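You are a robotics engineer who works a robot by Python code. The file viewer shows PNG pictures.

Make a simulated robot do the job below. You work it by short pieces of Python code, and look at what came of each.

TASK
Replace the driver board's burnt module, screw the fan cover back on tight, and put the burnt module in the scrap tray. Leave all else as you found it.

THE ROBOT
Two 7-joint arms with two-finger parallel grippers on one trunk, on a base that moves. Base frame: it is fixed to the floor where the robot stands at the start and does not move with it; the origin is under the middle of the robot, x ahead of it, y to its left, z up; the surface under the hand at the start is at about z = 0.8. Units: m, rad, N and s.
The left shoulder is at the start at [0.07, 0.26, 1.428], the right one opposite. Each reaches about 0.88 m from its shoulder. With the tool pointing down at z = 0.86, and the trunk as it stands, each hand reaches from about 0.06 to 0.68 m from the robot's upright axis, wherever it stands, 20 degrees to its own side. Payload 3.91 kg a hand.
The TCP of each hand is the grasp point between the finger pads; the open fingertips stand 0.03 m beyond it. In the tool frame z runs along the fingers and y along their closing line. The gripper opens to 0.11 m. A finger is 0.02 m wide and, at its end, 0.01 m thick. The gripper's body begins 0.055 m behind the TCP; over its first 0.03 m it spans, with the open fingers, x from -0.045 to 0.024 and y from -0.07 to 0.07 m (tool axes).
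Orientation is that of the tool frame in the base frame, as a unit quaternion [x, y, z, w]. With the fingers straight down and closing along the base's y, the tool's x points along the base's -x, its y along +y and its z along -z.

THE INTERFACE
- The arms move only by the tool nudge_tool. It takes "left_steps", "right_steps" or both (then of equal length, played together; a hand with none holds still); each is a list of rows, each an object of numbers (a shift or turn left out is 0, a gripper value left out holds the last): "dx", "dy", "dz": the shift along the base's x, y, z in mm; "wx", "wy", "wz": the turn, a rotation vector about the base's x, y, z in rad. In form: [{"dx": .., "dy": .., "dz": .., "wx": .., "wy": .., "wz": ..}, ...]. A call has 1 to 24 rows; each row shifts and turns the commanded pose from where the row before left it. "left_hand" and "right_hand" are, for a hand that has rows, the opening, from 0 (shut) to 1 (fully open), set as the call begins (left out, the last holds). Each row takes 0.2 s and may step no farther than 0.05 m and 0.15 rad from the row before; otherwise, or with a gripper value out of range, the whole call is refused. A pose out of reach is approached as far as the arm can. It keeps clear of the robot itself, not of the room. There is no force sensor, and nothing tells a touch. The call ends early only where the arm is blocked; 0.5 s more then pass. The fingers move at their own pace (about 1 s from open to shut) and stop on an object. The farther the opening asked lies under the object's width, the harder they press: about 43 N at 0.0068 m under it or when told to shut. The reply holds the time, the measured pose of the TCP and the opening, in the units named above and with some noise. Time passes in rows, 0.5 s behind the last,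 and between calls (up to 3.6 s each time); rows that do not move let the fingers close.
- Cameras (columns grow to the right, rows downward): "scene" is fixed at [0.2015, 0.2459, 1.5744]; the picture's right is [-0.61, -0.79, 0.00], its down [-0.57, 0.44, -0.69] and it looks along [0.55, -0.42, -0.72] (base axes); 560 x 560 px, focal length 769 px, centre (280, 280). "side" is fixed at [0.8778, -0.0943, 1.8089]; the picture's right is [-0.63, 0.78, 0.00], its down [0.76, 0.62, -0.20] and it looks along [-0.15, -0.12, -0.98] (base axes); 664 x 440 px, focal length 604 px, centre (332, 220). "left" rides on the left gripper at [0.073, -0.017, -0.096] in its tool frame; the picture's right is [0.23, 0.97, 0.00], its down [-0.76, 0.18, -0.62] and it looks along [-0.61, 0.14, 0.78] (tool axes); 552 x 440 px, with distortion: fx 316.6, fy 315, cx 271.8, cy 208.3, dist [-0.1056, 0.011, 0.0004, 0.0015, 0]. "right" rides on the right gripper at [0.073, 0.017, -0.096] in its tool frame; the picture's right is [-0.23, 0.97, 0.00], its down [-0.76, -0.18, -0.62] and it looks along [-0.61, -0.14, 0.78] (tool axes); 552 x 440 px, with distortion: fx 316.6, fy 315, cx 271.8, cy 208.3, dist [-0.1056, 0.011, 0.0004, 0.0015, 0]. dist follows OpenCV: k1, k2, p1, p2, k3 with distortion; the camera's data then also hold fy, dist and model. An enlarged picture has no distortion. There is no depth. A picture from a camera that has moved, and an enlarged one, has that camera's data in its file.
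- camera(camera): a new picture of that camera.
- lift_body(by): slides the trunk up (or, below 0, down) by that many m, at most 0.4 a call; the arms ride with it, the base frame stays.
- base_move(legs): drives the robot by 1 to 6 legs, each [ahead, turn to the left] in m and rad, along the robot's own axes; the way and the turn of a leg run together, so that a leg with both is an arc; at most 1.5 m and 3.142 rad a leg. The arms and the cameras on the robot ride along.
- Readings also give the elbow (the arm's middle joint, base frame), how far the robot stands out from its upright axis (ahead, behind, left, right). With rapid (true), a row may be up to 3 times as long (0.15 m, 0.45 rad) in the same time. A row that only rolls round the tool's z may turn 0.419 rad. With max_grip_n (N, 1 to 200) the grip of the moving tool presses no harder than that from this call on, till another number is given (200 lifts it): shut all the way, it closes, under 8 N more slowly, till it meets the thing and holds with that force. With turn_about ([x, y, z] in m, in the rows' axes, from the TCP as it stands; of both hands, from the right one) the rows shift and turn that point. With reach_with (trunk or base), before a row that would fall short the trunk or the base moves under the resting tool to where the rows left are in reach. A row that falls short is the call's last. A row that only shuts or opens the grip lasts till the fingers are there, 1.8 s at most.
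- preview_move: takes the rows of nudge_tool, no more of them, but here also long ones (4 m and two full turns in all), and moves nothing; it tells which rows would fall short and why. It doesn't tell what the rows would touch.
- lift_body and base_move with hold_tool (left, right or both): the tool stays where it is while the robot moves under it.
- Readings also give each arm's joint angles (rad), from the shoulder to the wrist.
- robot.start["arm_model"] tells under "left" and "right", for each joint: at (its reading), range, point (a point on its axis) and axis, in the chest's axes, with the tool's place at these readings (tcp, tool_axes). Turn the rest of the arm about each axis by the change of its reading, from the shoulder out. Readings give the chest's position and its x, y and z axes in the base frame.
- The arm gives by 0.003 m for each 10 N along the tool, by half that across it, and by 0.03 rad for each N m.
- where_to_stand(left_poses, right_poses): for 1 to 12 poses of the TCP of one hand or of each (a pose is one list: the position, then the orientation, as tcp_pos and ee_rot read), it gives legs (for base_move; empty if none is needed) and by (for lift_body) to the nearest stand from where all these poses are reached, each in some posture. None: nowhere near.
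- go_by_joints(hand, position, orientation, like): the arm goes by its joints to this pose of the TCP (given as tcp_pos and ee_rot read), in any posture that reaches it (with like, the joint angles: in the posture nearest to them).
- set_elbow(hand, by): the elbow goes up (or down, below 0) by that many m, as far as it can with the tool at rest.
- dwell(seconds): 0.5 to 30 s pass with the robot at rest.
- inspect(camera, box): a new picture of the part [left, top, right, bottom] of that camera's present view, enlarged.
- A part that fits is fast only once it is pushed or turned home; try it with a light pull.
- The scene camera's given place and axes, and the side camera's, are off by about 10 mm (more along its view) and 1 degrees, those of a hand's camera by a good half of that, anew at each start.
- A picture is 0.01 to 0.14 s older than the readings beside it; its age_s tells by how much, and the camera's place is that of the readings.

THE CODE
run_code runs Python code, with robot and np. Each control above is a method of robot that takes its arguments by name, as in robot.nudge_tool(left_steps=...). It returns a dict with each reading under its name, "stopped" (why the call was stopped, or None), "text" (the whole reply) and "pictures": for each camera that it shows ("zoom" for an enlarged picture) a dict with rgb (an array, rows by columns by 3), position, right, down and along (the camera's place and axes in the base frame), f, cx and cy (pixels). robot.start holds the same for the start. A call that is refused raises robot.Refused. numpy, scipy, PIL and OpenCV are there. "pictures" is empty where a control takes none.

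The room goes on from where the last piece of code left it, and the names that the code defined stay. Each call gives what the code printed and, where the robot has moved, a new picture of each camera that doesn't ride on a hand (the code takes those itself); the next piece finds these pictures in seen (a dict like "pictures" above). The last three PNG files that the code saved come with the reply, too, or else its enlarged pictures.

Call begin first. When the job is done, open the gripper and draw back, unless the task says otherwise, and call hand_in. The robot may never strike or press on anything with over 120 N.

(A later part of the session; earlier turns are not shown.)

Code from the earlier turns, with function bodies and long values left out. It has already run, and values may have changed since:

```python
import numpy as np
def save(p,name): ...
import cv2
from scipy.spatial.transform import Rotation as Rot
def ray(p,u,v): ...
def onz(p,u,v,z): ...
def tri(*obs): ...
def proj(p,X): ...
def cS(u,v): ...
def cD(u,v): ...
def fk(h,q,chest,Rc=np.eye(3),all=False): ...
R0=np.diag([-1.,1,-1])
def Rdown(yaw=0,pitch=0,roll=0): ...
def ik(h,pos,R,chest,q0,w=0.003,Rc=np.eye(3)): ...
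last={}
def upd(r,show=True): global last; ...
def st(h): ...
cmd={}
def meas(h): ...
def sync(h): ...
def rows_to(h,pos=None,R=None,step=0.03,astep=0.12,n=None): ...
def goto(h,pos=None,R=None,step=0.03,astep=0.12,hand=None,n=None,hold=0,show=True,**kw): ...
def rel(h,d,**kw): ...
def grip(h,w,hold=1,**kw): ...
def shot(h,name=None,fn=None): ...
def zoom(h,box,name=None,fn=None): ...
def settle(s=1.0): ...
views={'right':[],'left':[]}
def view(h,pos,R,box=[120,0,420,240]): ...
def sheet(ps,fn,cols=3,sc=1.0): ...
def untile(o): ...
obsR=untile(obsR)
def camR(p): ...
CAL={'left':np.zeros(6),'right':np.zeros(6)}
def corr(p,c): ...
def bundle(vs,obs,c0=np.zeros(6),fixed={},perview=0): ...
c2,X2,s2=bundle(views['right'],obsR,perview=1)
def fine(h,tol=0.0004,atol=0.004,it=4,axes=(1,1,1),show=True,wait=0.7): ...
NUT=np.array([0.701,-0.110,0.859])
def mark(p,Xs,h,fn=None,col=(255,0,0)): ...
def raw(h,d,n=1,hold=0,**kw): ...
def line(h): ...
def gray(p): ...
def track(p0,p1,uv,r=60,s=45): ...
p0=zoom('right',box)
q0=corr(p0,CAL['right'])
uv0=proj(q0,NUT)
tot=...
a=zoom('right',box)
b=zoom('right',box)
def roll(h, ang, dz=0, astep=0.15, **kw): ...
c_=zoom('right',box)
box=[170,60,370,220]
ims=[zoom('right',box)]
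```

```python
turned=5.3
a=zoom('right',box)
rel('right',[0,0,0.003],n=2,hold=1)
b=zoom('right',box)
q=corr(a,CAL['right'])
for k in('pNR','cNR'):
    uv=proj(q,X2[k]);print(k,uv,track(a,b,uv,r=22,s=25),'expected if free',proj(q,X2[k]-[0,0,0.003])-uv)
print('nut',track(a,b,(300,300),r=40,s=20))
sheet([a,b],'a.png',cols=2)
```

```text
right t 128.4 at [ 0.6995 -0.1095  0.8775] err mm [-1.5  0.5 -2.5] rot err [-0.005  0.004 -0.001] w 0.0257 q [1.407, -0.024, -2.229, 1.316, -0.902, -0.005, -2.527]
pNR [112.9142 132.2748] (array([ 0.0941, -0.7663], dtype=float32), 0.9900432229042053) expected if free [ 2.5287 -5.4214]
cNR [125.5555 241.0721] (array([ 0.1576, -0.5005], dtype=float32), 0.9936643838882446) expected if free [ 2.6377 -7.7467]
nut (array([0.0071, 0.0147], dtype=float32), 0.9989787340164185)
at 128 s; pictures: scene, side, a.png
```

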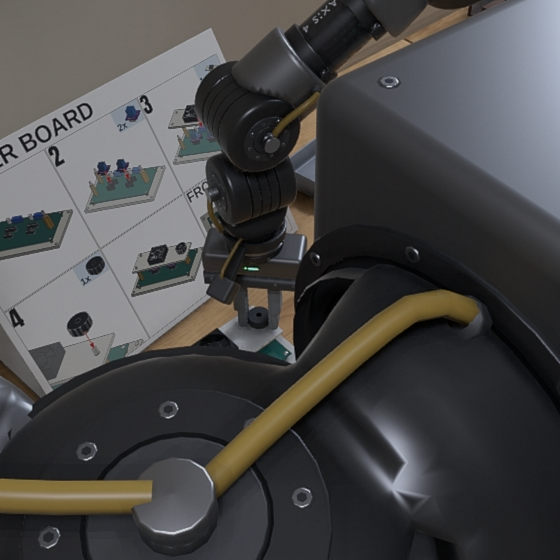

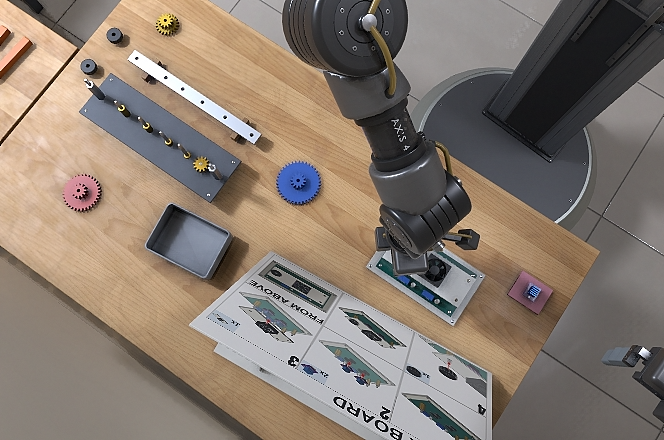

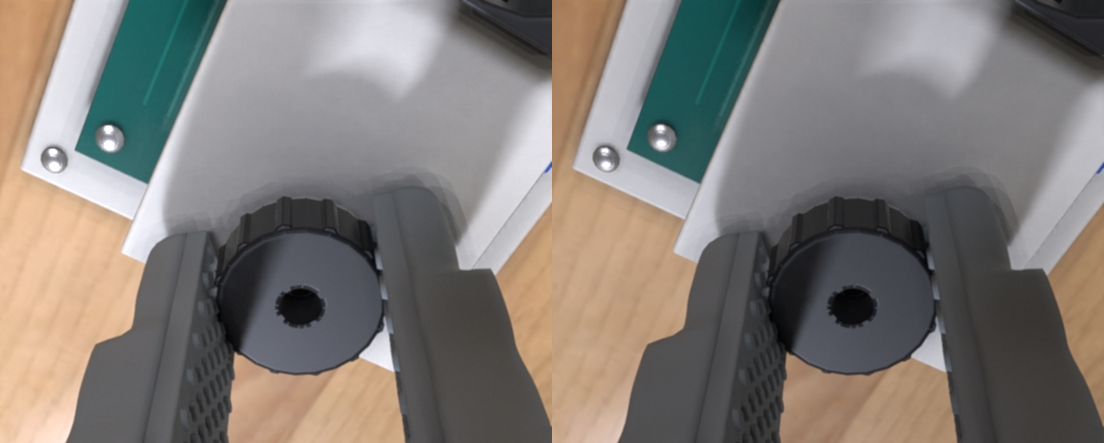

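```python
rel('right',[0,0,-0.003],n=1)
grip('right',0.045)
roll('right',-5.3,astep=0.3)
goto('right',[NUT[0],NUT[1],0.8765],hold=1)
grip('right',0.0,hold=2)
ims=[zoom('right',box)]
rel('right',[0,0,0.002],n=1)
for k in range(5):
    roll('right',1.06,dz=0.0003);turned+=1.06;ims.append(zoom('right',box))
sheet(ims,'a.png',cols=3)
```

```text
right t 128.8 at [ 0.6995 -0.1095  0.8775] err mm [-1.5  0.5  0.5] rot err [-0.001  0.003 -0.003] w 0.0257 q [1.405, -0.024, -2.229, 1.312, -0.902, -0.005, -2.527]
right t 130.0 at [ 0.7021 -0.1091  0.8757] err mm [ 1.1  0.9 -1.3] rot err [-0.001  0.003 -0.003] w 0.0447 q [1.403, -0.026, -2.231, 1.309, -0.901, -0.005, -2.529]
!! clock: 133.1
left_tcp_pos: [0.6667, 0.2632, 1.0216]
left_ee_rot: [-0.004, 1.0, 0.0, -0.001]
left_width: 0.11
left_joint angles: [1.609, 0.791, -1.953, 1.92, -1.227, -0.093, 2.679]
left_elbow: [0.5528, 0.4501, 1.3698]
right_tcp_pos: [0.7009, -0.1097, 0.8764]
right_ee_rot: [0.041, 0.999, -0.002, -0.002]
right_width: 0.0447
right_joint angles: [1.534, -0.155, -2.564, 1.37, -0.592, 0.136, -3.009]
right_elbow: [0.6397, -0.2403, 1.33]
right hand out of reach, approached as far as the arm can: row 14 (row 14: joint 3, 7 at its end (1 is at the shoulder); short by 0.002 m and 0.052 rad)
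right joints allow a turn about the tool's z of: [6.283, 0.0]
trunk travel left (down, up): [-0.881, 0.059]
robot x, y, heading: [0.2005, -0.0578, 0.004]
stands out: [0.546, 0.284, 0.586, 0.325]
chest position: [0.2001, -0.059, 1.3695]
chest axes: [[1.0, 0.0072, -0.0001], [-0.0072, 1.0, -0.0001], [0.0001, 0.0001, 1.0]]
Traceback (most recent call last):
  File "code21", line 4, in <module>
    roll('right',-5.3,astep=0.3)
    ~~~~^^^^^^^^^^^^^^^^^^^^^^^^
  File "code18", line 12, in roll
    r=goto(h,cmd[h][0]+np.array([0,0,dz*m/n]),Rot.from_euler('z',ang*m/n).as_matrix()@cmd[h][1],n=m,**kw)
  File "code9", line 22, in goto
    print('!!',r['text']);sync(h);raise RuntimeError('move fell short')
                                  ^^^^^^^^^^^^^^^^^^^^^^^^^^^^^^^^^^^^^
RuntimeError: move fell short
at 133 s; pictures: scene, side
```

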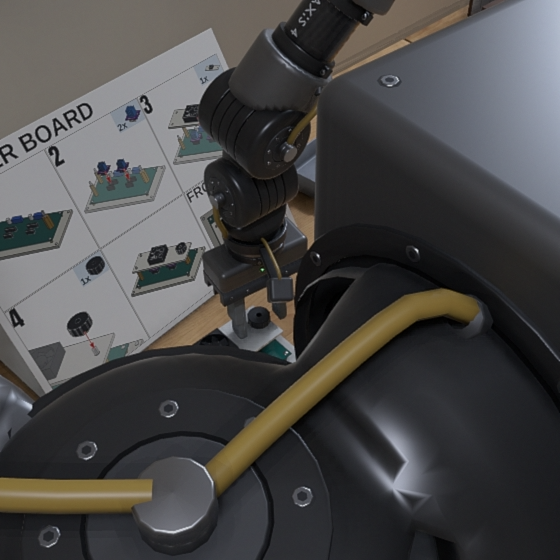

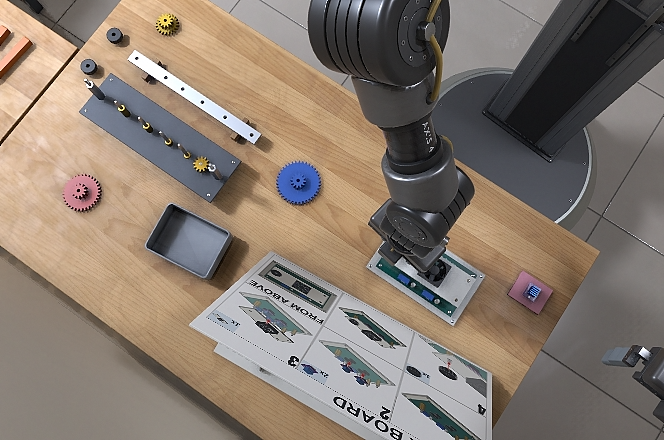

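```python
errs={'left':[],'right':[]}
def note_err(h):
    p,R=meas(h);errs[h].append(np.r_[p-cmd[h][0],Rot.from_matrix(R@cmd[h][1].T).as_rotvec()])
def rebias(h):
    e=np.mean(errs[h],0);print('bias',(e*1000).round(1),'n',len(errs[h]));errs[h].clear()
    cmd[h]=(cmd[h][0]+e[:3],Rot.from_rotvec(e[3:]).as_matrix()@cmd[h][1])
def roll(h,ang,dz=0,astep=0.15,chunk=2.4,log=False,**kw):
    nc=max(1,int(np.ceil(abs(ang)/chunk)))
    for k in range(nc):
        r=goto(h,cmd[h][0]+np.array([0,0,dz/nc]),Rot.from_euler('z',ang/nc).as_matrix()@cmd[h][1],n=max(1,int(np.ceil(abs(ang)/nc/astep))),**kw)
        if log: note_err(h)
    return r
def yaw(h): return Rot.from_matrix(cmd[h][1]@R0.T).as_euler('ZYX')[0]
print(yaw('right'))
roll('right',-(2*np.pi+yaw('right')-0.2),chunk=0.8,astep=0.14,log=True)
rebias('right')
goto('right',[NUT[0],NUT[1],0.877],Rdown(0.2),hold=1)
zoom('right',box,fn='a.png')
```

```text
-0.08204401877599726
right t 134.7 at [ 0.7004 -0.1092  0.8766] err mm [-0.5  0.5  0.2] rot err [ 0.001 -0.004 -0.006] w 0.0447 q [1.422, -0.037, -2.274, 1.328, -0.857, 0.01, -2.447]
right t 136.3 at [ 0.6996 -0.1091  0.8764] err mm [-1.3  0.6  0. ] rot err [-0.001 -0.001  0.002] w 0.0447 q [1.316, 0.031, -2.039, 1.281, -1.045, -0.113, -1.843]
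right t 137.9 at [ 0.6995 -0.1108  0.8757] err mm [-1.4 -1.1 -0.7] rot err [-0.002  0.001  0.005] w 0.0447 q [1.237, 0.066, -1.869, 1.253, -1.161, -0.215, -1.187]
right t 139.5 at [ 0.7003 -0.1102  0.8751] err mm [-0.6 -0.5 -1.3] rot err [-0.     0.006 -0.001] w 0.0447 q [1.161, 0.079, -1.705, 1.208, -1.262, -0.319, -0.515]
right t 141.4 at [ 0.6999 -0.1112  0.8755] err mm [-1.  -1.5 -0.9] rot err [0.004 0.006 0.001] w 0.0447 q [1.147, 0.084, -1.681, 1.204, -1.272, -0.339, 0.216]
right t 143.0 at [ 0.6989 -0.11    0.8776] err mm [-2.  -0.3  1.2] rot err [ 0.008  0.003 -0.002] w 0.0447 q [1.155, 0.08, -1.695, 1.208, -1.267, -0.332, 0.981]
right t 144.8 at [ 0.6995 -0.1103  0.8754] err mm [-1.4 -0.6 -1. ] rot err [ 0.006 -0.003  0.004] w 0.0447 q [1.147, 0.084, -1.676, 1.211, -1.283, -0.349, 1.723]
right t 146.4 at [ 0.6998 -0.1079  0.8764] err mm [-1.1  1.8  0. ] rot err [ 0.001 -0.005  0.002] w 0.0447 q [1.131, 0.079, -1.642, 1.196, -1.306, -0.37, 2.459]
bias [-1.2 -0.1 -0.3  1.9  0.3  0.7] n 8
right t 146.9 at [ 0.7002 -0.1109  0.8784] err mm [-0.8 -0.9  1.4] rot err [ 0.003 -0.006  0.004] w 0.0447 q [1.133, 0.086, -1.639, 1.206, -1.302, -0.374, 2.457]
at 147 s; pictures: scene, side, a.png
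```

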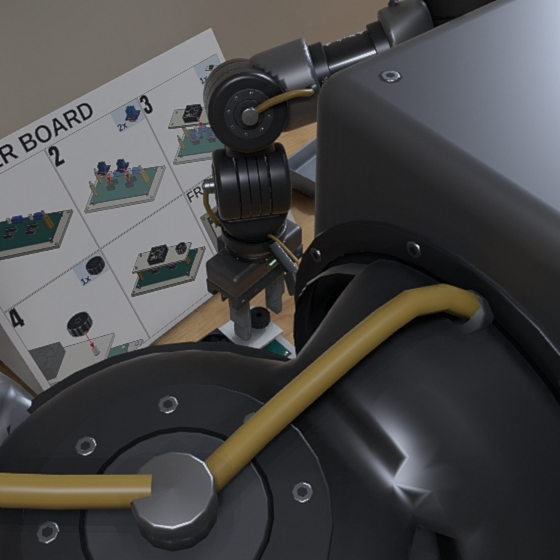

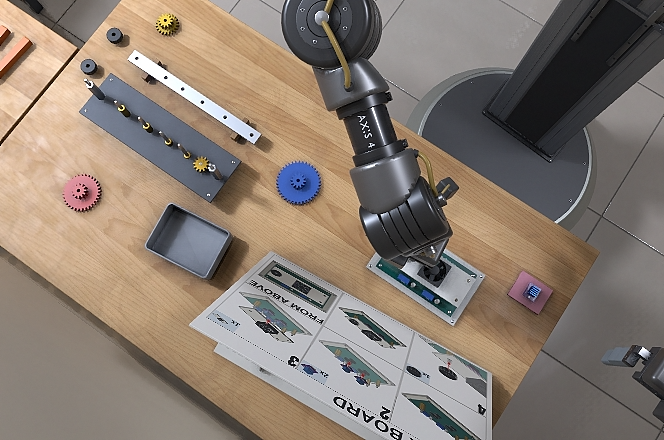

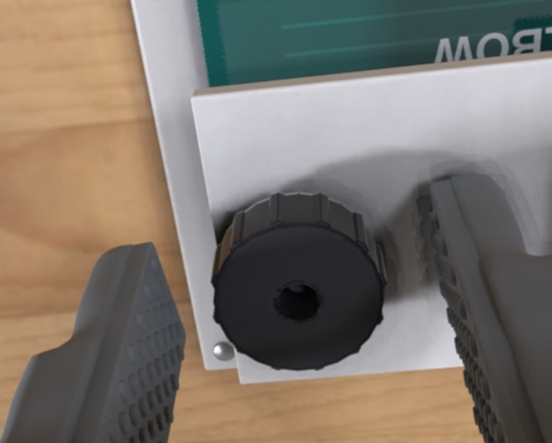

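```python
goto('right',[0.7007,-0.1102,0.8772],hold=1)
grip('right',0.0,hold=2)
ims=[zoom('right',box)]
rel('right',[0,0,0.0025],n=1)
for k in range(5):
    roll('right',1.06,dz=0.0003);turned+=1.06;ims.append(zoom('right',box));print('turned',turned)
sheet(ims,'a.png',cols=3)
```

```text
right t 147.4 at [ 0.6999 -0.1092  0.8778] err mm [-0.8  1.   0.6] rot err [ 0.003 -0.008  0.004] w 0.0447 q [1.131, 0.087, -1.639, 1.211, -1.302, -0.375, 2.461]
right t 148.6 at [ 0.6995 -0.1097  0.8777] err mm [-1.2  0.5  0.5] rot err [ 0.003 -0.006  0.004] w 0.0256 q [1.131, 0.089, -1.639, 1.213, -1.304, -0.377, 2.461]
right t 149.1 at [ 0.6995 -0.1097  0.8777] err mm [-1.2  0.5 -2. ] rot err [ 0.003 -0.006  0.004] w 0.0256 q [1.131, 0.089, -1.637, 1.218, -1.306, -0.379, 2.464]
right t 151.1 at [ 0.7002 -0.1108  0.8786] err mm [-0.5 -0.6 -1.4] rot err [ 0.008 -0.001  0.005] w 0.0256 q [1.243, 0.07, -1.871, 1.258, -1.157, -0.213, 1.504]
turned 6.359999999999999
right t 153.1 at [ 0.7016 -0.1108  0.878 ] err mm [ 0.9 -0.6 -2.3] rot err [0.002 0.005 0.005] w 0.0256 q [1.349, 0.017, -2.098, 1.29, -1.0, -0.068, 0.564]
turned 7.42
right t 155.2 at [ 0.7015 -0.1099  0.8793] err mm [ 0.8  0.3 -1.3] rot err [-0.003  0.008  0.008] w 0.0256 q [1.381, -0.005, -2.162, 1.302, -0.958, -0.031, -0.456]
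turned 8.48
right t 157.2 at [ 0.7005 -0.1079  0.8783] err mm [-0.2  2.3 -2.6] rot err [-0.009 -0.002  0.006] w 0.0256 q [1.382, -0.005, -2.154, 1.314, -0.969, -0.047, -1.504]
turned 9.540000000000001
right t 159.2 at [ 0.6991 -0.1097  0.8788] err mm [-1.6  0.5 -2.4] rot err [ 0.001 -0.007  0.004] w 0.0256 q [1.403, -0.017, -2.217, 1.33, -0.909, -0.028, -2.529]
turned 10.600000000000001
at 159 s; pictures: scene, side, a.png
```

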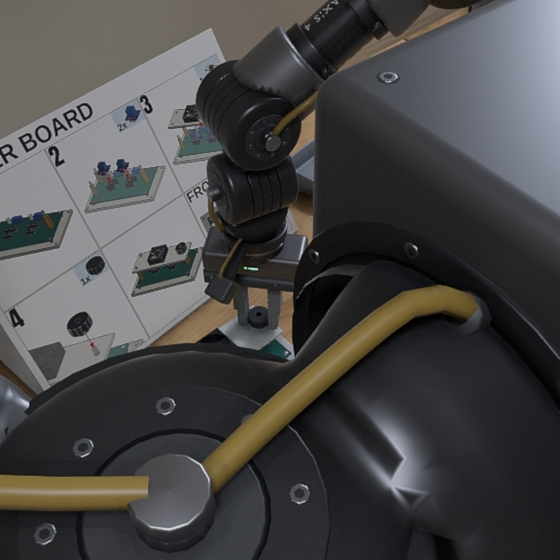

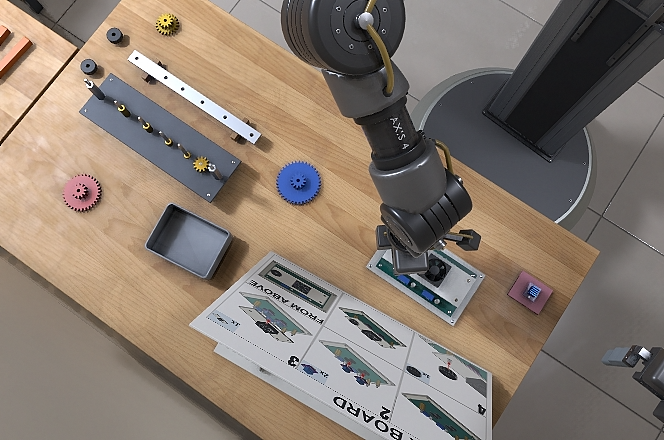

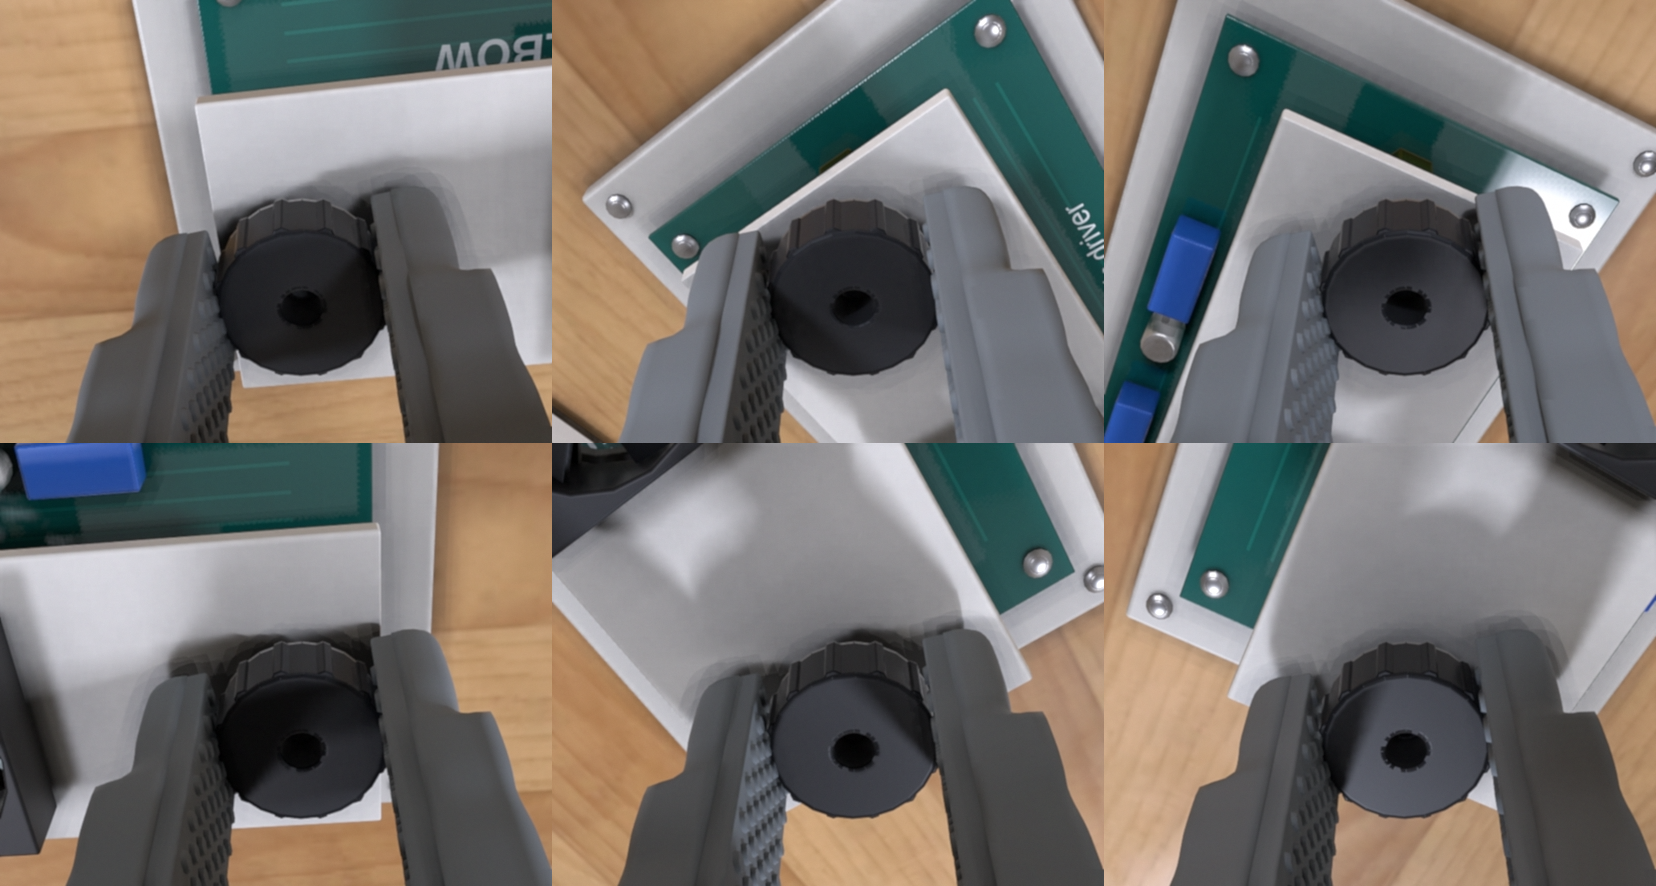

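```python
def unscrew_stroke(z):
    global turned
    goto('right',[0.7007,-0.1102,z],n=1,show=False)
    grip('right',0.045,show=False)
    roll('right',-5.3,astep=0.25,show=False)
    rel('right',[0,0,0],hold=1,show=False)
    grip('right',0.0,hold=2)
    ims=[zoom('right',box)]
    rel('right',[0,0,0.003],n=1)
    for k in range(5):
        roll('right',1.06,dz=0.0002);turned+=1.06;ims.append(zoom('right',box));print('turned',turned)
        if meas('right')[0][2]-cmd['right'][0][2]>-0.0004: print('free?');break
    sheet(ims,'a.png',cols=3)
unscrew_stroke(0.878)
```

```text
right t 168.5 at [ 0.7015 -0.1089  0.8748] err mm [ 0.8  1.3 -3.2] rot err [ 0.001 -0.006  0.006] w 0.0255 q [1.145, 0.084, -1.672, 1.206, -1.281, -0.353, 2.466]
right t 169.1 at [ 0.7015 -0.1089  0.8748] err mm [ 0.8  1.3 -6.2] rot err [ 0.001 -0.006  0.006] w 0.0255 q [1.145, 0.086, -1.67, 1.215, -1.283, -0.354, 2.471]
right t 171.0 at [ 0.7018 -0.1089  0.8751] err mm [ 1.1  1.3 -6.1] rot err [ 0.007 -0.002 -0.   ] w 0.0255 q [1.251, 0.059, -1.902, 1.253, -1.133, -0.197, 1.524]
turned 11.660000000000002
right t 173.0 at [ 0.7004 -0.1087  0.8761] err mm [-0.3  1.5 -5.3] rot err [0.006 0.008 0.003] w 0.0255 q [1.356, 0.009, -2.133, 1.293, -0.969, -0.054, 0.581]
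turned 12.720000000000002
right t 175.0 at [ 0.7001 -0.1101  0.8769] err mm [-0.6  0.1 -4.7] rot err [-0.001  0.008 -0.002] w 0.0255 q [1.391, -0.014, -2.197, 1.309, -0.929, -0.016, -0.428]
turned 13.780000000000003
right t 177.0 at [ 0.6996 -0.1102  0.8744] err mm [-1.1  0.  -7.4] rot err [-0.007  0.002  0.006] w 0.0254 q [1.391, -0.016, -2.194, 1.309, -0.935, -0.024, -1.492]
turned 14.840000000000003
right t 179.0 at [ 0.7008 -0.111   0.876 ] err mm [ 0.1 -0.8 -6. ] rot err [-0.004 -0.005  0.002] w 0.0254 q [1.415, -0.028, -2.244, 1.325, -0.89, -0.007, -2.517]
turned 15.900000000000004
at 179 s; pictures: scene, side, a.png
```

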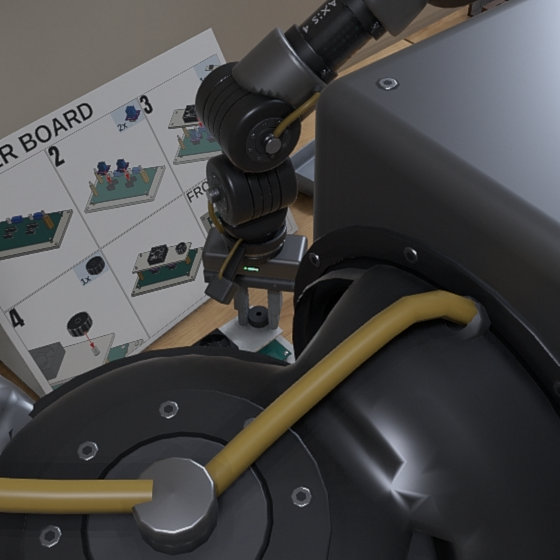

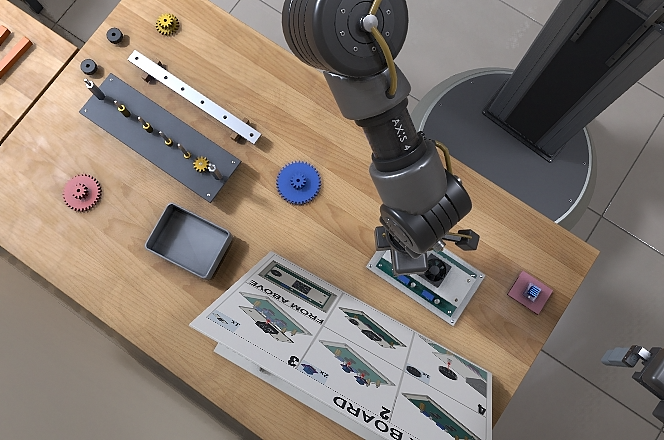

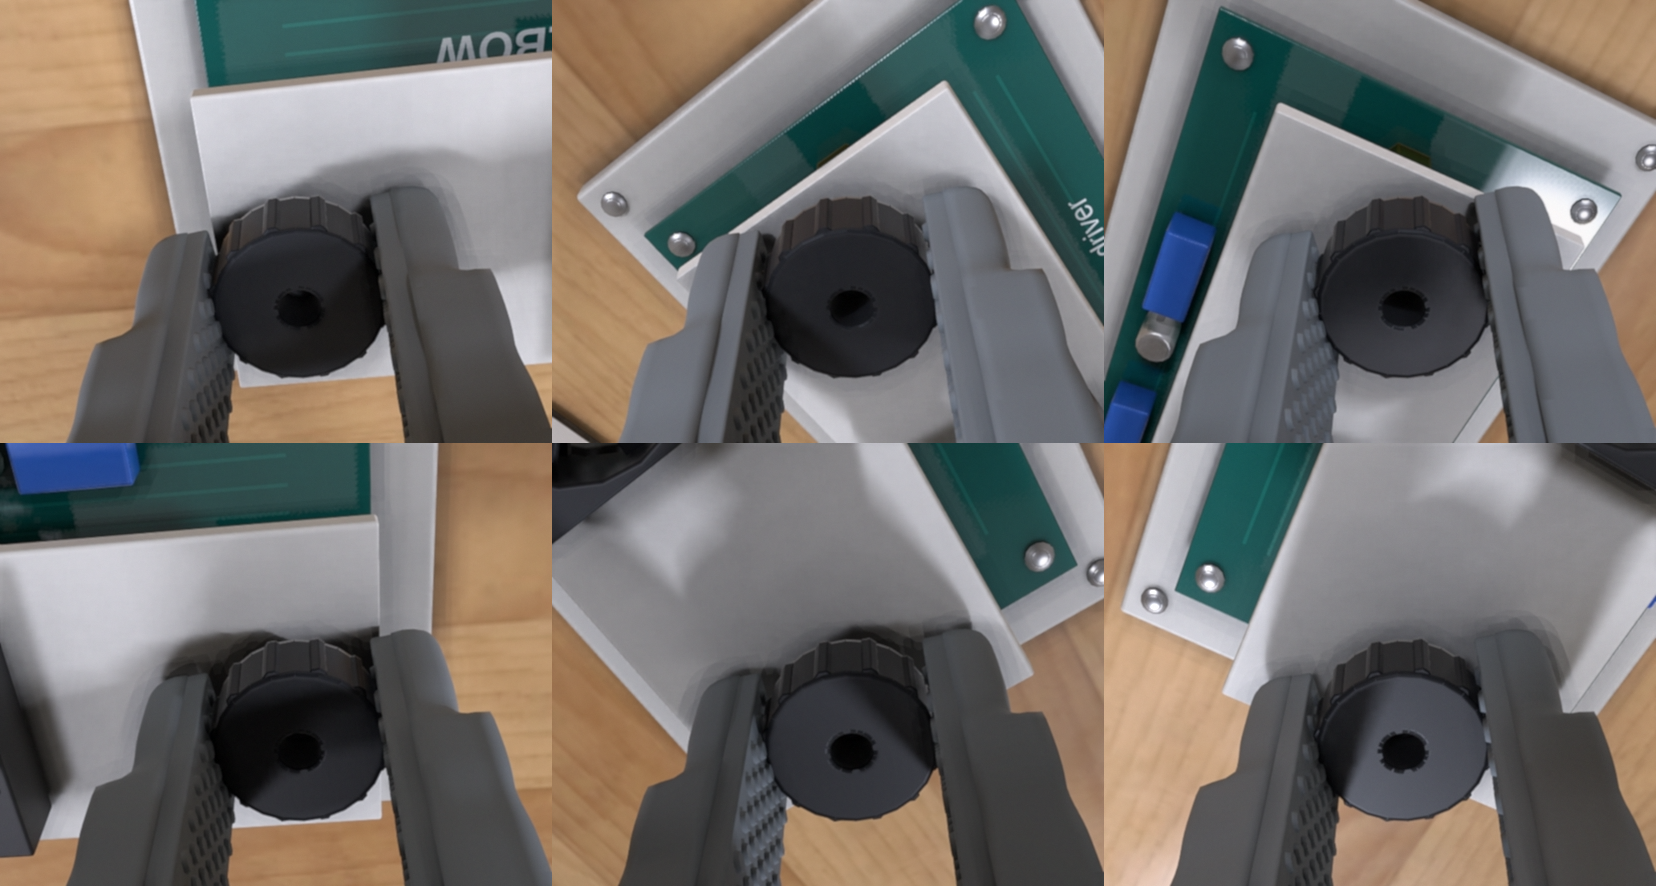

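```python
def fkpos(h):
    return fk(h,last[h+'_joint angles'],np.array(last['chest position']),np.array(last['chest axes']).T)[0]
def defl(h): return ((fkpos(h)-meas(h)[0])*1000).round(1)
print('left',defl('left'),'right',defl('right'),meas('right')[0]);print(last['text'])
settle(1);print(defl('right'),meas('right')[0],last['right_joint angles'])
raw('right',(0,0,0));print(defl('right'),meas('right')[0],last['right_joint angles'])
a=zoom('right',box)
raw('right',(0,0,3),n=2,hold=1);print(defl('right'),meas('right')[0],last['right_joint angles']);print(last['text'])
b=zoom('right',box)
q=corr(a,CAL['right'])
for k in('pNR','cNR'):
    uv=proj(q,X2[k]);print(k,uv,track(a,b,uv,r=22,s=25),'expected if free',proj(q,X2[k]-[0,0,0.003])-uv)
settle(1);print(defl('right'),meas('right')[0],last['right_joint angles'])
raw('right',(0,0,0));print(defl('right'),meas('right')[0],last['right_joint angles'])
sheet([a,b],'a.png',cols=2)
```

```text
left [-1.1 -0.4  0.3] right [-0.8  0.8  0.4] [ 0.7008 -0.111   0.876 ]
clock: 179.0
left_tcp_pos: [0.6672, 0.2643, 1.0215]
left_ee_rot: [-0.003, 1.0, 0.0, -0.001]
left_width: 0.11
left_joint angles: [1.613, 0.791, -1.951, 1.922, -1.23, -0.091, 2.681]
left_elbow: [0.5526, 0.452, 1.371]
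right_tcp_pos: [0.7008, -0.111, 0.876]
right_ee_rot: [0.381, 0.925, -0.001, 0.003]
right_width: 0.0254
right_joint angles: [1.415, -0.028, -2.244, 1.325, -0.89, -0.007, -2.517]
right_elbow: [0.6422, -0.284, 1.2896]
right joints allow a turn about the tool's z of: [5.934, -0.698]
trunk travel left (down, up): [-0.881, 0.059]
robot x, y, heading: [0.2005, -0.0578, 0.004]
stands out: [0.557, 0.284, 0.586, 0.327]
chest position: [0.1995, -0.06, 1.3683]
chest axes: [[1.0, 0.0073, -0.0005], [-0.0073, 1.0, -0.0002], [0.0005, 0.0002, 1.0]]
[-1.   1.2  0.4] [ 0.7008 -0.111   0.876 ] [1.415, -0.028, -2.243, 1.326, -0.89, -0.007, -2.515]
[-1.   1.2  0.4] [ 0.7008 -0.111   0.876 ] [1.415, -0.028, -2.243, 1.326, -0.89, -0.007, -2.515]
[ 0.2 -0.4  0.4] [ 0.7008 -0.111   0.876 ] [1.417, -0.024, -2.243, 1.335, -0.89, -0.014, -2.51]
clock: 180.9
left_tcp_pos: [0.6684, 0.2641, 1.0211]
left_ee_rot: [-0.003, 1.0, 0.0, -0.002]
left_width: 0.11
left_joint angles: [1.613, 0.791, -1.951, 1.923, -1.23, -0.089, 2.681]
left_elbow: [0.5526, 0.452, 1.371]
right_tcp_pos: [0.7008, -0.111, 0.876]
right_ee_rot: [0.382, 0.924, 0.0, 0.003]
right_width: 0.0254
right_joint angles: [1.417, -0.024, -2.243, 1.335, -0.89, -0.014, -2.51]
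right_elbow: [0.6437, -0.2849, 1.2891]
right joints allow a turn about the tool's z of: [5.934, -0.698]
trunk travel left (down, up): [-0.881, 0.059]
robot x, y, heading: [0.2005, -0.0578, 0.004]
stands out: [0.557, 0.284, 0.586, 0.327]
chest position: [0.202, -0.0602, 1.3683]
chest axes: [[1.0, 0.0074, -0.002], [-0.0074, 1.0, -0.0003], [0.002, 0.0003, 1.0]]
pNR [103.3183 135.5534] (array([-0.0743,  0.1168], dtype=float32), 0.9987062215805054) expected if free [ 2.6157 -5.609 ]
cNR [115.7629 246.7921] (array([0.0368, 0.0515], dtype=float32), 0.9977627992630005) expected if free [ 2.7375 -8.0059]
[ 0.5 -0.5  0.8] [ 0.7008 -0.111   0.876 ] [1.417, -0.024, -2.243, 1.333, -0.89, -0.012, -2.51]
[ 0.5 -0.6  0.8] [ 0.7008 -0.111   0.876 ] [1.417, -0.024, -2.243, 1.333, -0.89, -0.012, -2.51]
at 182 s; pictures: scene, side, a.png
```

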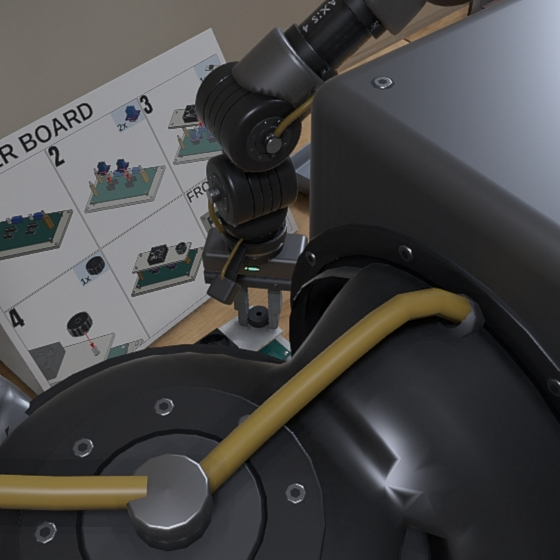

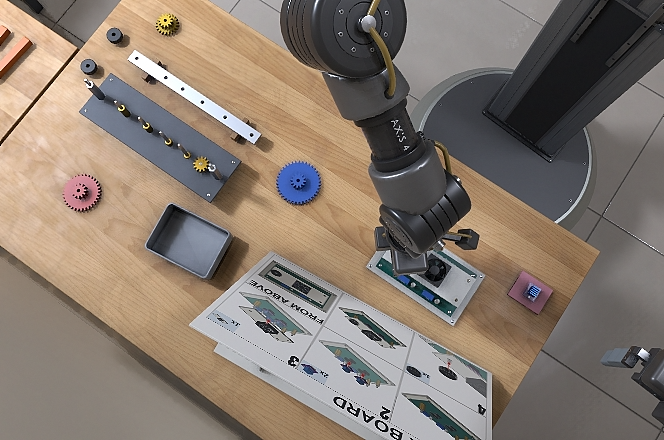

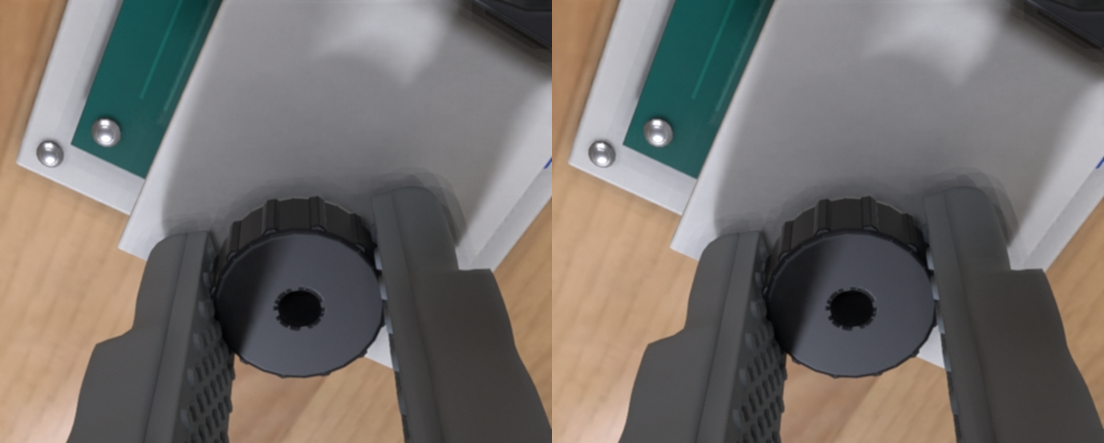

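```python
cmd['right']=(cmd['right'][0]+np.array([0,0,0.003]),cmd['right'][1])
grip('right',0.045);print(last['chest position'])
errs['right'].clear()
roll('right',-5.3,chunk=0.9,astep=0.25,log=True,show=False);print(np.array(errs['right'])*1000)
rebias('right');print(cmd['right'][0],yaw('right'))
zoom('right',box,fn='a.png')
```

```text
right t 183.4 at [ 0.7011 -0.1112  0.8835] err mm [ 0.4 -1.  -1.5] rot err [-0.002 -0.006 -0.001] w 0.0444 q [1.429, -0.021, -2.236, 1.346, -0.897, -0.007, -2.506]
[0.1992, -0.0601, 1.3691]
[[-0.2    -1.4    -2.4    -5.5173  3.0971 -0.5206]
 [ 0.6    -0.1    -0.5    -3.6629  5.1567  3.0513]
 [ 0.6    -0.2    -2.      2.27    1.6887 -1.5379]
 [ 0.4     0.8    -2.2     4.9895  3.8851  5.5763]
 [ 1.3    -0.3    -1.8     3.7753 -2.3958 -3.8661]
 [-0.1    -1.6    -2.1    -1.5908 -4.18   -1.6578]]
bias [ 0.4 -0.5 -1.8  0.   1.2  0.2] n 6
[ 0.7011 -0.1107  0.8832] 0.2001743640038655
at 191 s; pictures: scene, side, a.png
```

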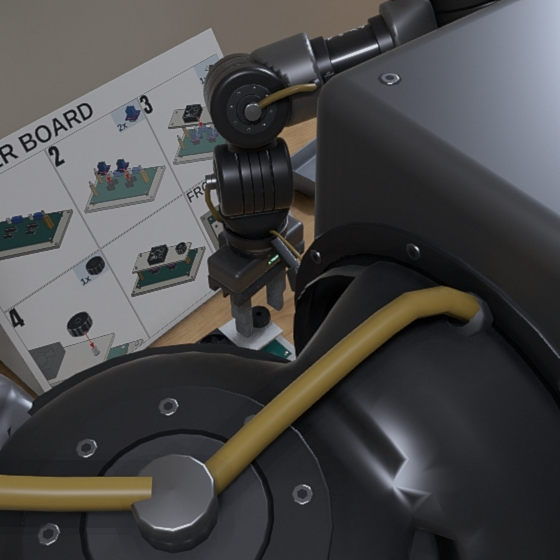

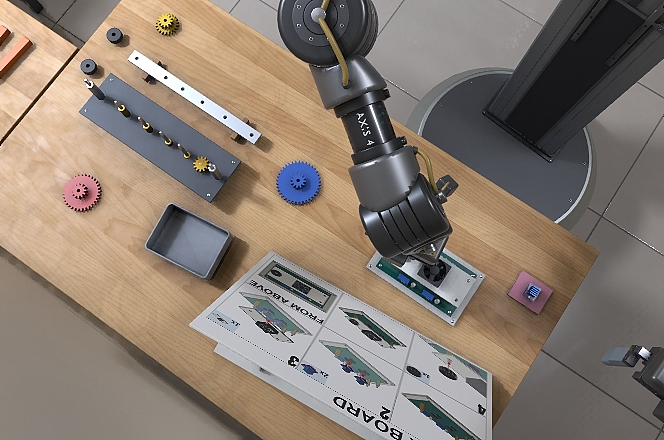

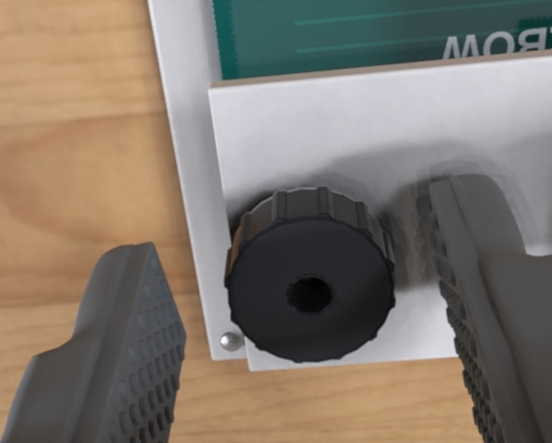

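```python
goto('right',[0.7007,-0.1102,0.878],hold=1)
grip('right',0.0,hold=2)
ims=[zoom('right',box)]
rel('right',[0,0,0.003],n=1)
for k in range(5):
    roll('right',1.06,dz=0.0002);turned+=1.06;ims.append(zoom('right',box));print('turned',turned)
    if meas('right')[0][2]-cmd['right'][0][2]>-0.0006: print('free?');break
sheet(ims,'a.png',cols=3)
```

```text
right t 192.0 at [ 0.7001 -0.1101  0.8773] err mm [-0.6  0.1 -0.7] rot err [ 0.    -0.005  0.   ] w 0.0444 q [1.14, 0.084, -1.653, 1.206, -1.299, -0.36, 2.466]
right t 193.2 at [ 0.7008 -0.1105  0.8773] err mm [ 0.1 -0.3 -0.7] rot err [ 0.002 -0.005  0.   ] w 0.0254 q [1.14, 0.084, -1.653, 1.206, -1.297, -0.361, 2.466]
right t 193.7 at [ 0.7008 -0.1105  0.8773] err mm [ 0.1 -0.3 -3.7] rot err [ 0.002 -0.003  0.   ] w 0.0254 q [1.14, 0.086, -1.651, 1.213, -1.3, -0.361, 2.47]
right t 195.7 at [ 0.7007 -0.1104  0.8775] err mm [ 0.  -0.2 -3.7] rot err [ 0.009  0.002 -0.   ] w 0.0254 q [1.237, 0.066, -1.859, 1.251, -1.168, -0.216, 1.506]
turned 16.960000000000004
right t 197.6 at [ 0.7006 -0.1104  0.8777] err mm [-0.1 -0.2 -3.7] rot err [ 0.005  0.01  -0.004] w 0.0252 q [1.351, 0.014, -2.105, 1.29, -0.998, -0.059, 0.576]
turned 18.020000000000003
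right t 199.5 at [ 0.6997 -0.1096  0.8771] err mm [-1.   0.6 -4.5] rot err [-0.005  0.007  0.004] w 0.0252 q [1.391, -0.01, -2.182, 1.312, -0.942, -0.026, -0.435]
turned 19.080000000000002
right t 201.5 at [ 0.6997 -0.1097  0.8774] err mm [-1.   0.5 -4.4] rot err [-0.01  -0.001  0.008] w 0.0252 q [1.382, -0.01, -2.168, 1.307, -0.958, -0.04, -1.503]
turned 20.14
right t 203.5 at [ 0.6998 -0.1096  0.8776] err mm [-0.9  0.6 -4.4] rot err [-0.007 -0.005  0.003] w 0.0252 q [1.408, -0.024, -2.224, 1.321, -0.911, -0.014, -2.529]
turned 21.2
at 204 s; pictures: scene, side, a.png
```

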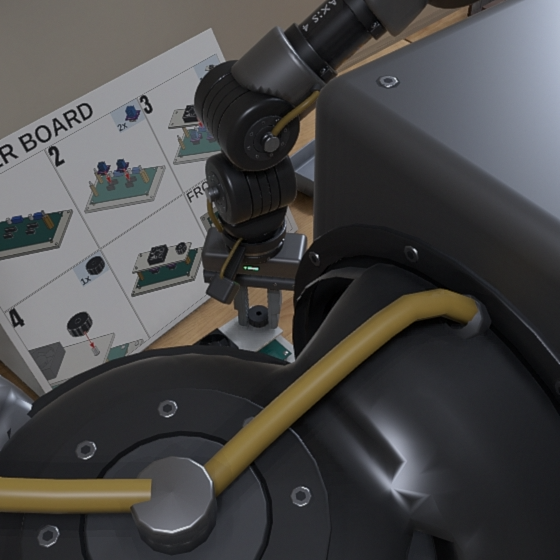

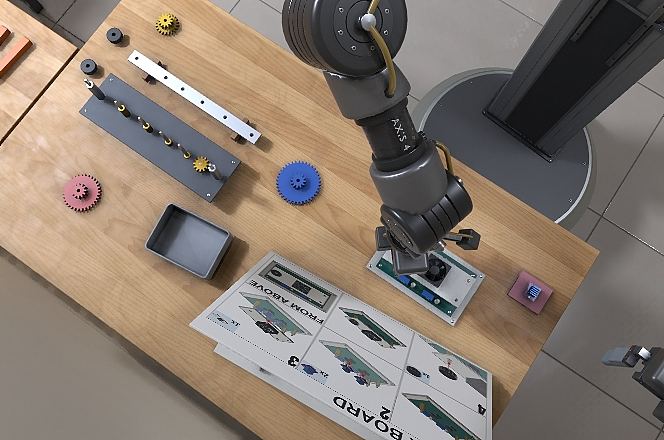

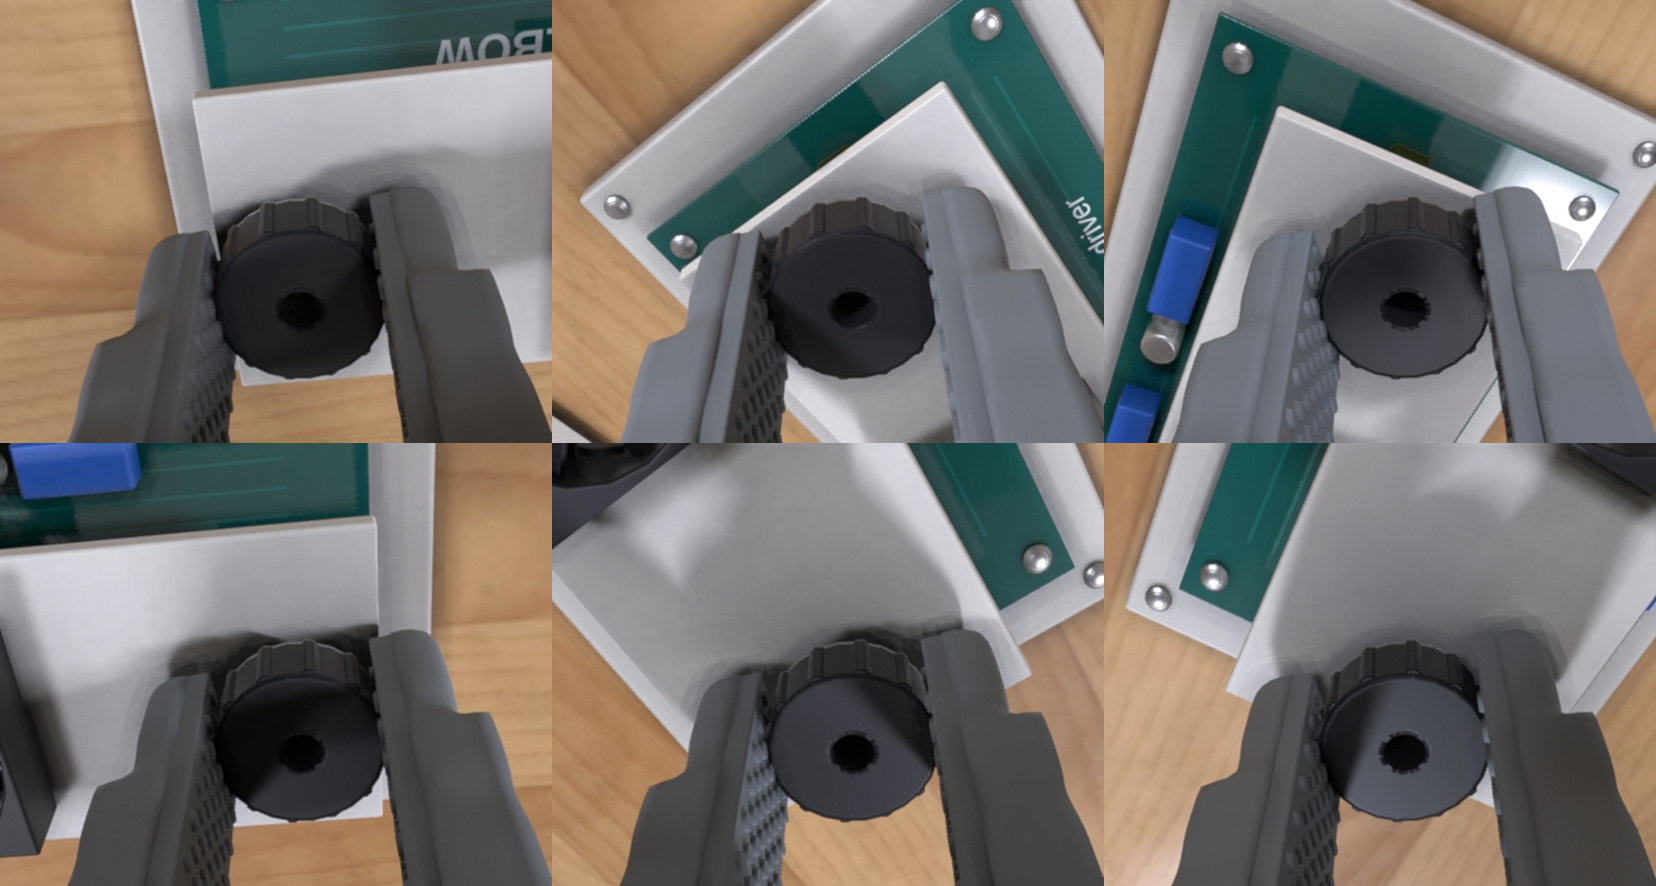

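```python
grip('right',0.045)
goto('right',[0.7007,-0.1102,0.93],show=False)
roll('right',-5.1,astep=0.25,show=False)
goto('right',[0.63,-0.08,0.94],Rdown(0.4,-0.45,0),hand=1.0);settle(1.5)
p=zoom('right',[120,0,420,240])
a=views['right'][10]
for k in('pNR','cNR','nut','hub'):
    uv=obsR[k][10];print(k,track(a,p,uv,r=25,s=20))
z=zoom('right',[170,95,260,167])
sheet([a,p,z],'a.png')
```

```text
right t 204.5 at [ 0.7016 -0.1083  0.8819] err mm [ 0.9  1.9 -0.1] rot err [-0.01  -0.006  0.006] w 0.0451 q [1.412, -0.024, -2.222, 1.323, -0.913, -0.01, -2.529]
right t 212.3 at [ 0.629  -0.0807  0.9406] err mm [-1.  -0.7  0.6] rot err [ 0.003 -0.006 -0.001] w 0.1096 q [1.267, 0.124, -1.908, 1.92, -1.21, -0.859, 2.906]
pNR (array([-3.1924, -5.5293], dtype=float32), 0.9910644888877869)
cNR (array([-2.8382, -4.1611], dtype=float32), 0.9975795745849609)
nut (array([-2.7389,  3.1456], dtype=float32), 0.9550115466117859)
hub (array([-1.0484, -3.2527], dtype=float32), 0.9934579133987427)
at 214 s; pictures: scene, side, a.png
```

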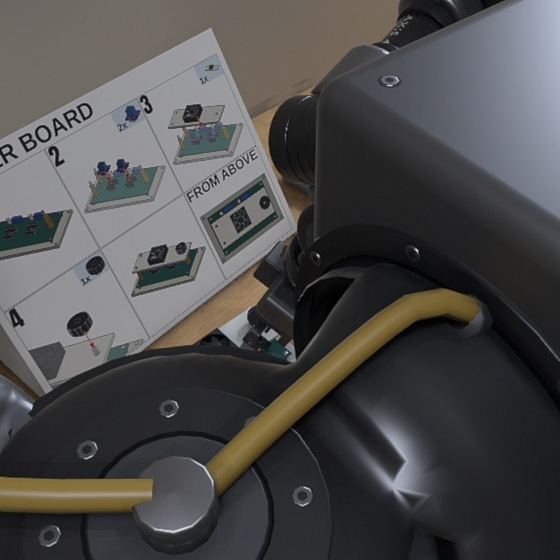

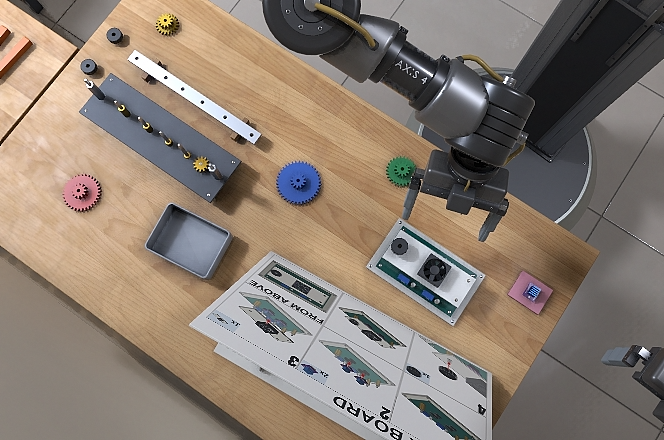

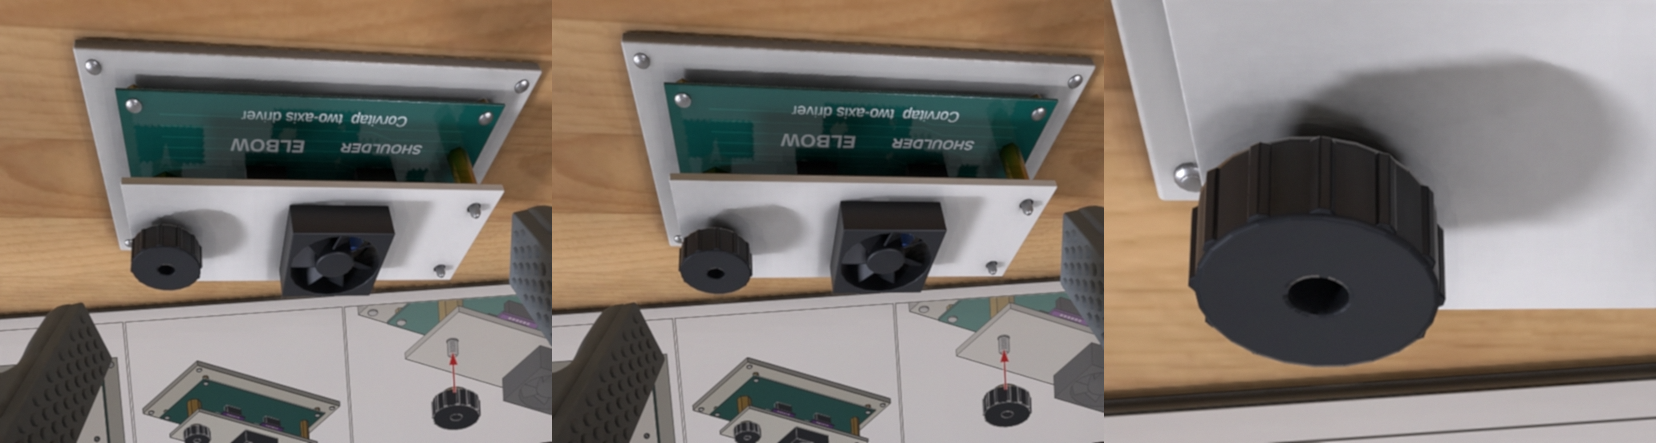

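```python
goto('right',[0.7007,-0.1102,0.93],Rdown(0.2),hand=0.045/0.11,show=False)
errs['right'].clear()
for z in(0.92,0.91,0.90,0.89): goto('right',[0.7007,-0.1102,z],hold=1,show=False);note_err('right')
rebias('right')
def stroke(z):
    global turned
    goto('right',[0.7007,-0.1102,z],hold=1)
    grip('right',0.0,hold=2)
    ims=[zoom('right',box)]
    rel('right',[0,0,0.0035],n=1)
    free=False
    for k in range(5):
        roll('right',1.06,dz=0.00017);turned+=1.06;ims.append(zoom('right',box));print('turned',turned)
        if meas('right')[0][2]-cmd['right'][0][2]>-0.001: print('free?');free=True;break
    sheet(ims,'a.png',cols=3)
    return free
free=stroke(0.879)
```

```text
bias [ 1.3  2.  -0.8  4.3 -3.1  7.3] n 4
right t 218.5 at [ 0.7016 -0.1113  0.8786] err mm [ 0.9 -1.1 -0.4] rot err [ 0.    -0.     0.001] w 0.0452 q [1.232, 0.072, -1.845, 1.248, -1.176, -0.23, 2.548]
right t 219.4 at [ 0.7016 -0.1099  0.8783] err mm [ 0.9  0.3 -0.7] rot err [ 0.004 -0.     0.001] w 0.0252 q [1.232, 0.072, -1.843, 1.251, -1.175, -0.23, 2.548]
right t 220.0 at [ 0.7016 -0.1099  0.8783] err mm [ 0.9  0.3 -4.2] rot err [0.006 0.    0.001] w 0.0252 q [1.232, 0.073, -1.841, 1.257, -1.176, -0.232, 2.552]
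right t 221.9 at [ 0.7008 -0.1081  0.8792] err mm [ 0.1  2.1 -3.5] rot err [ 0.009 -0.004 -0.008] w 0.0252 q [1.339, 0.031, -2.073, 1.306, -1.009, -0.099, 1.625]
turned 22.259999999999998
right t 223.9 at [ 0.6997 -0.1093  0.8802] err mm [-1.   0.9 -2.6] rot err [ 0.011  0.001 -0.007] w 0.0252 q [1.381, 0.0, -2.173, 1.312, -0.935, -0.033, 0.614]
turned 23.319999999999997
right t 225.9 at [ 0.6997 -0.1096  0.8784] err mm [-1.   0.6 -4.6] rot err [ 0.005  0.007 -0.003] w 0.0252 q [1.386, -0.002, -2.168, 1.316, -0.951, -0.031, -0.443]
turned 24.379999999999995
right t 227.8 at [ 0.6992 -0.1116  0.8816] err mm [-1.5 -1.4 -1.6] rot err [ 0.     0.002 -0.002] w 0.0252 q [1.386, 0.003, -2.161, 1.325, -0.96, -0.047, -1.503]
turned 25.439999999999994
right t 229.8 at [ 0.7007 -0.1109  0.8807] err mm [ 0.  -0.7 -2.6] rot err [-0.004  0.001 -0.004] w 0.0252 q [1.408, -0.016, -2.213, 1.332, -0.918, -0.026, -2.531]
turned 26.499999999999993
at 230 s; pictures: scene, side, a.png
```

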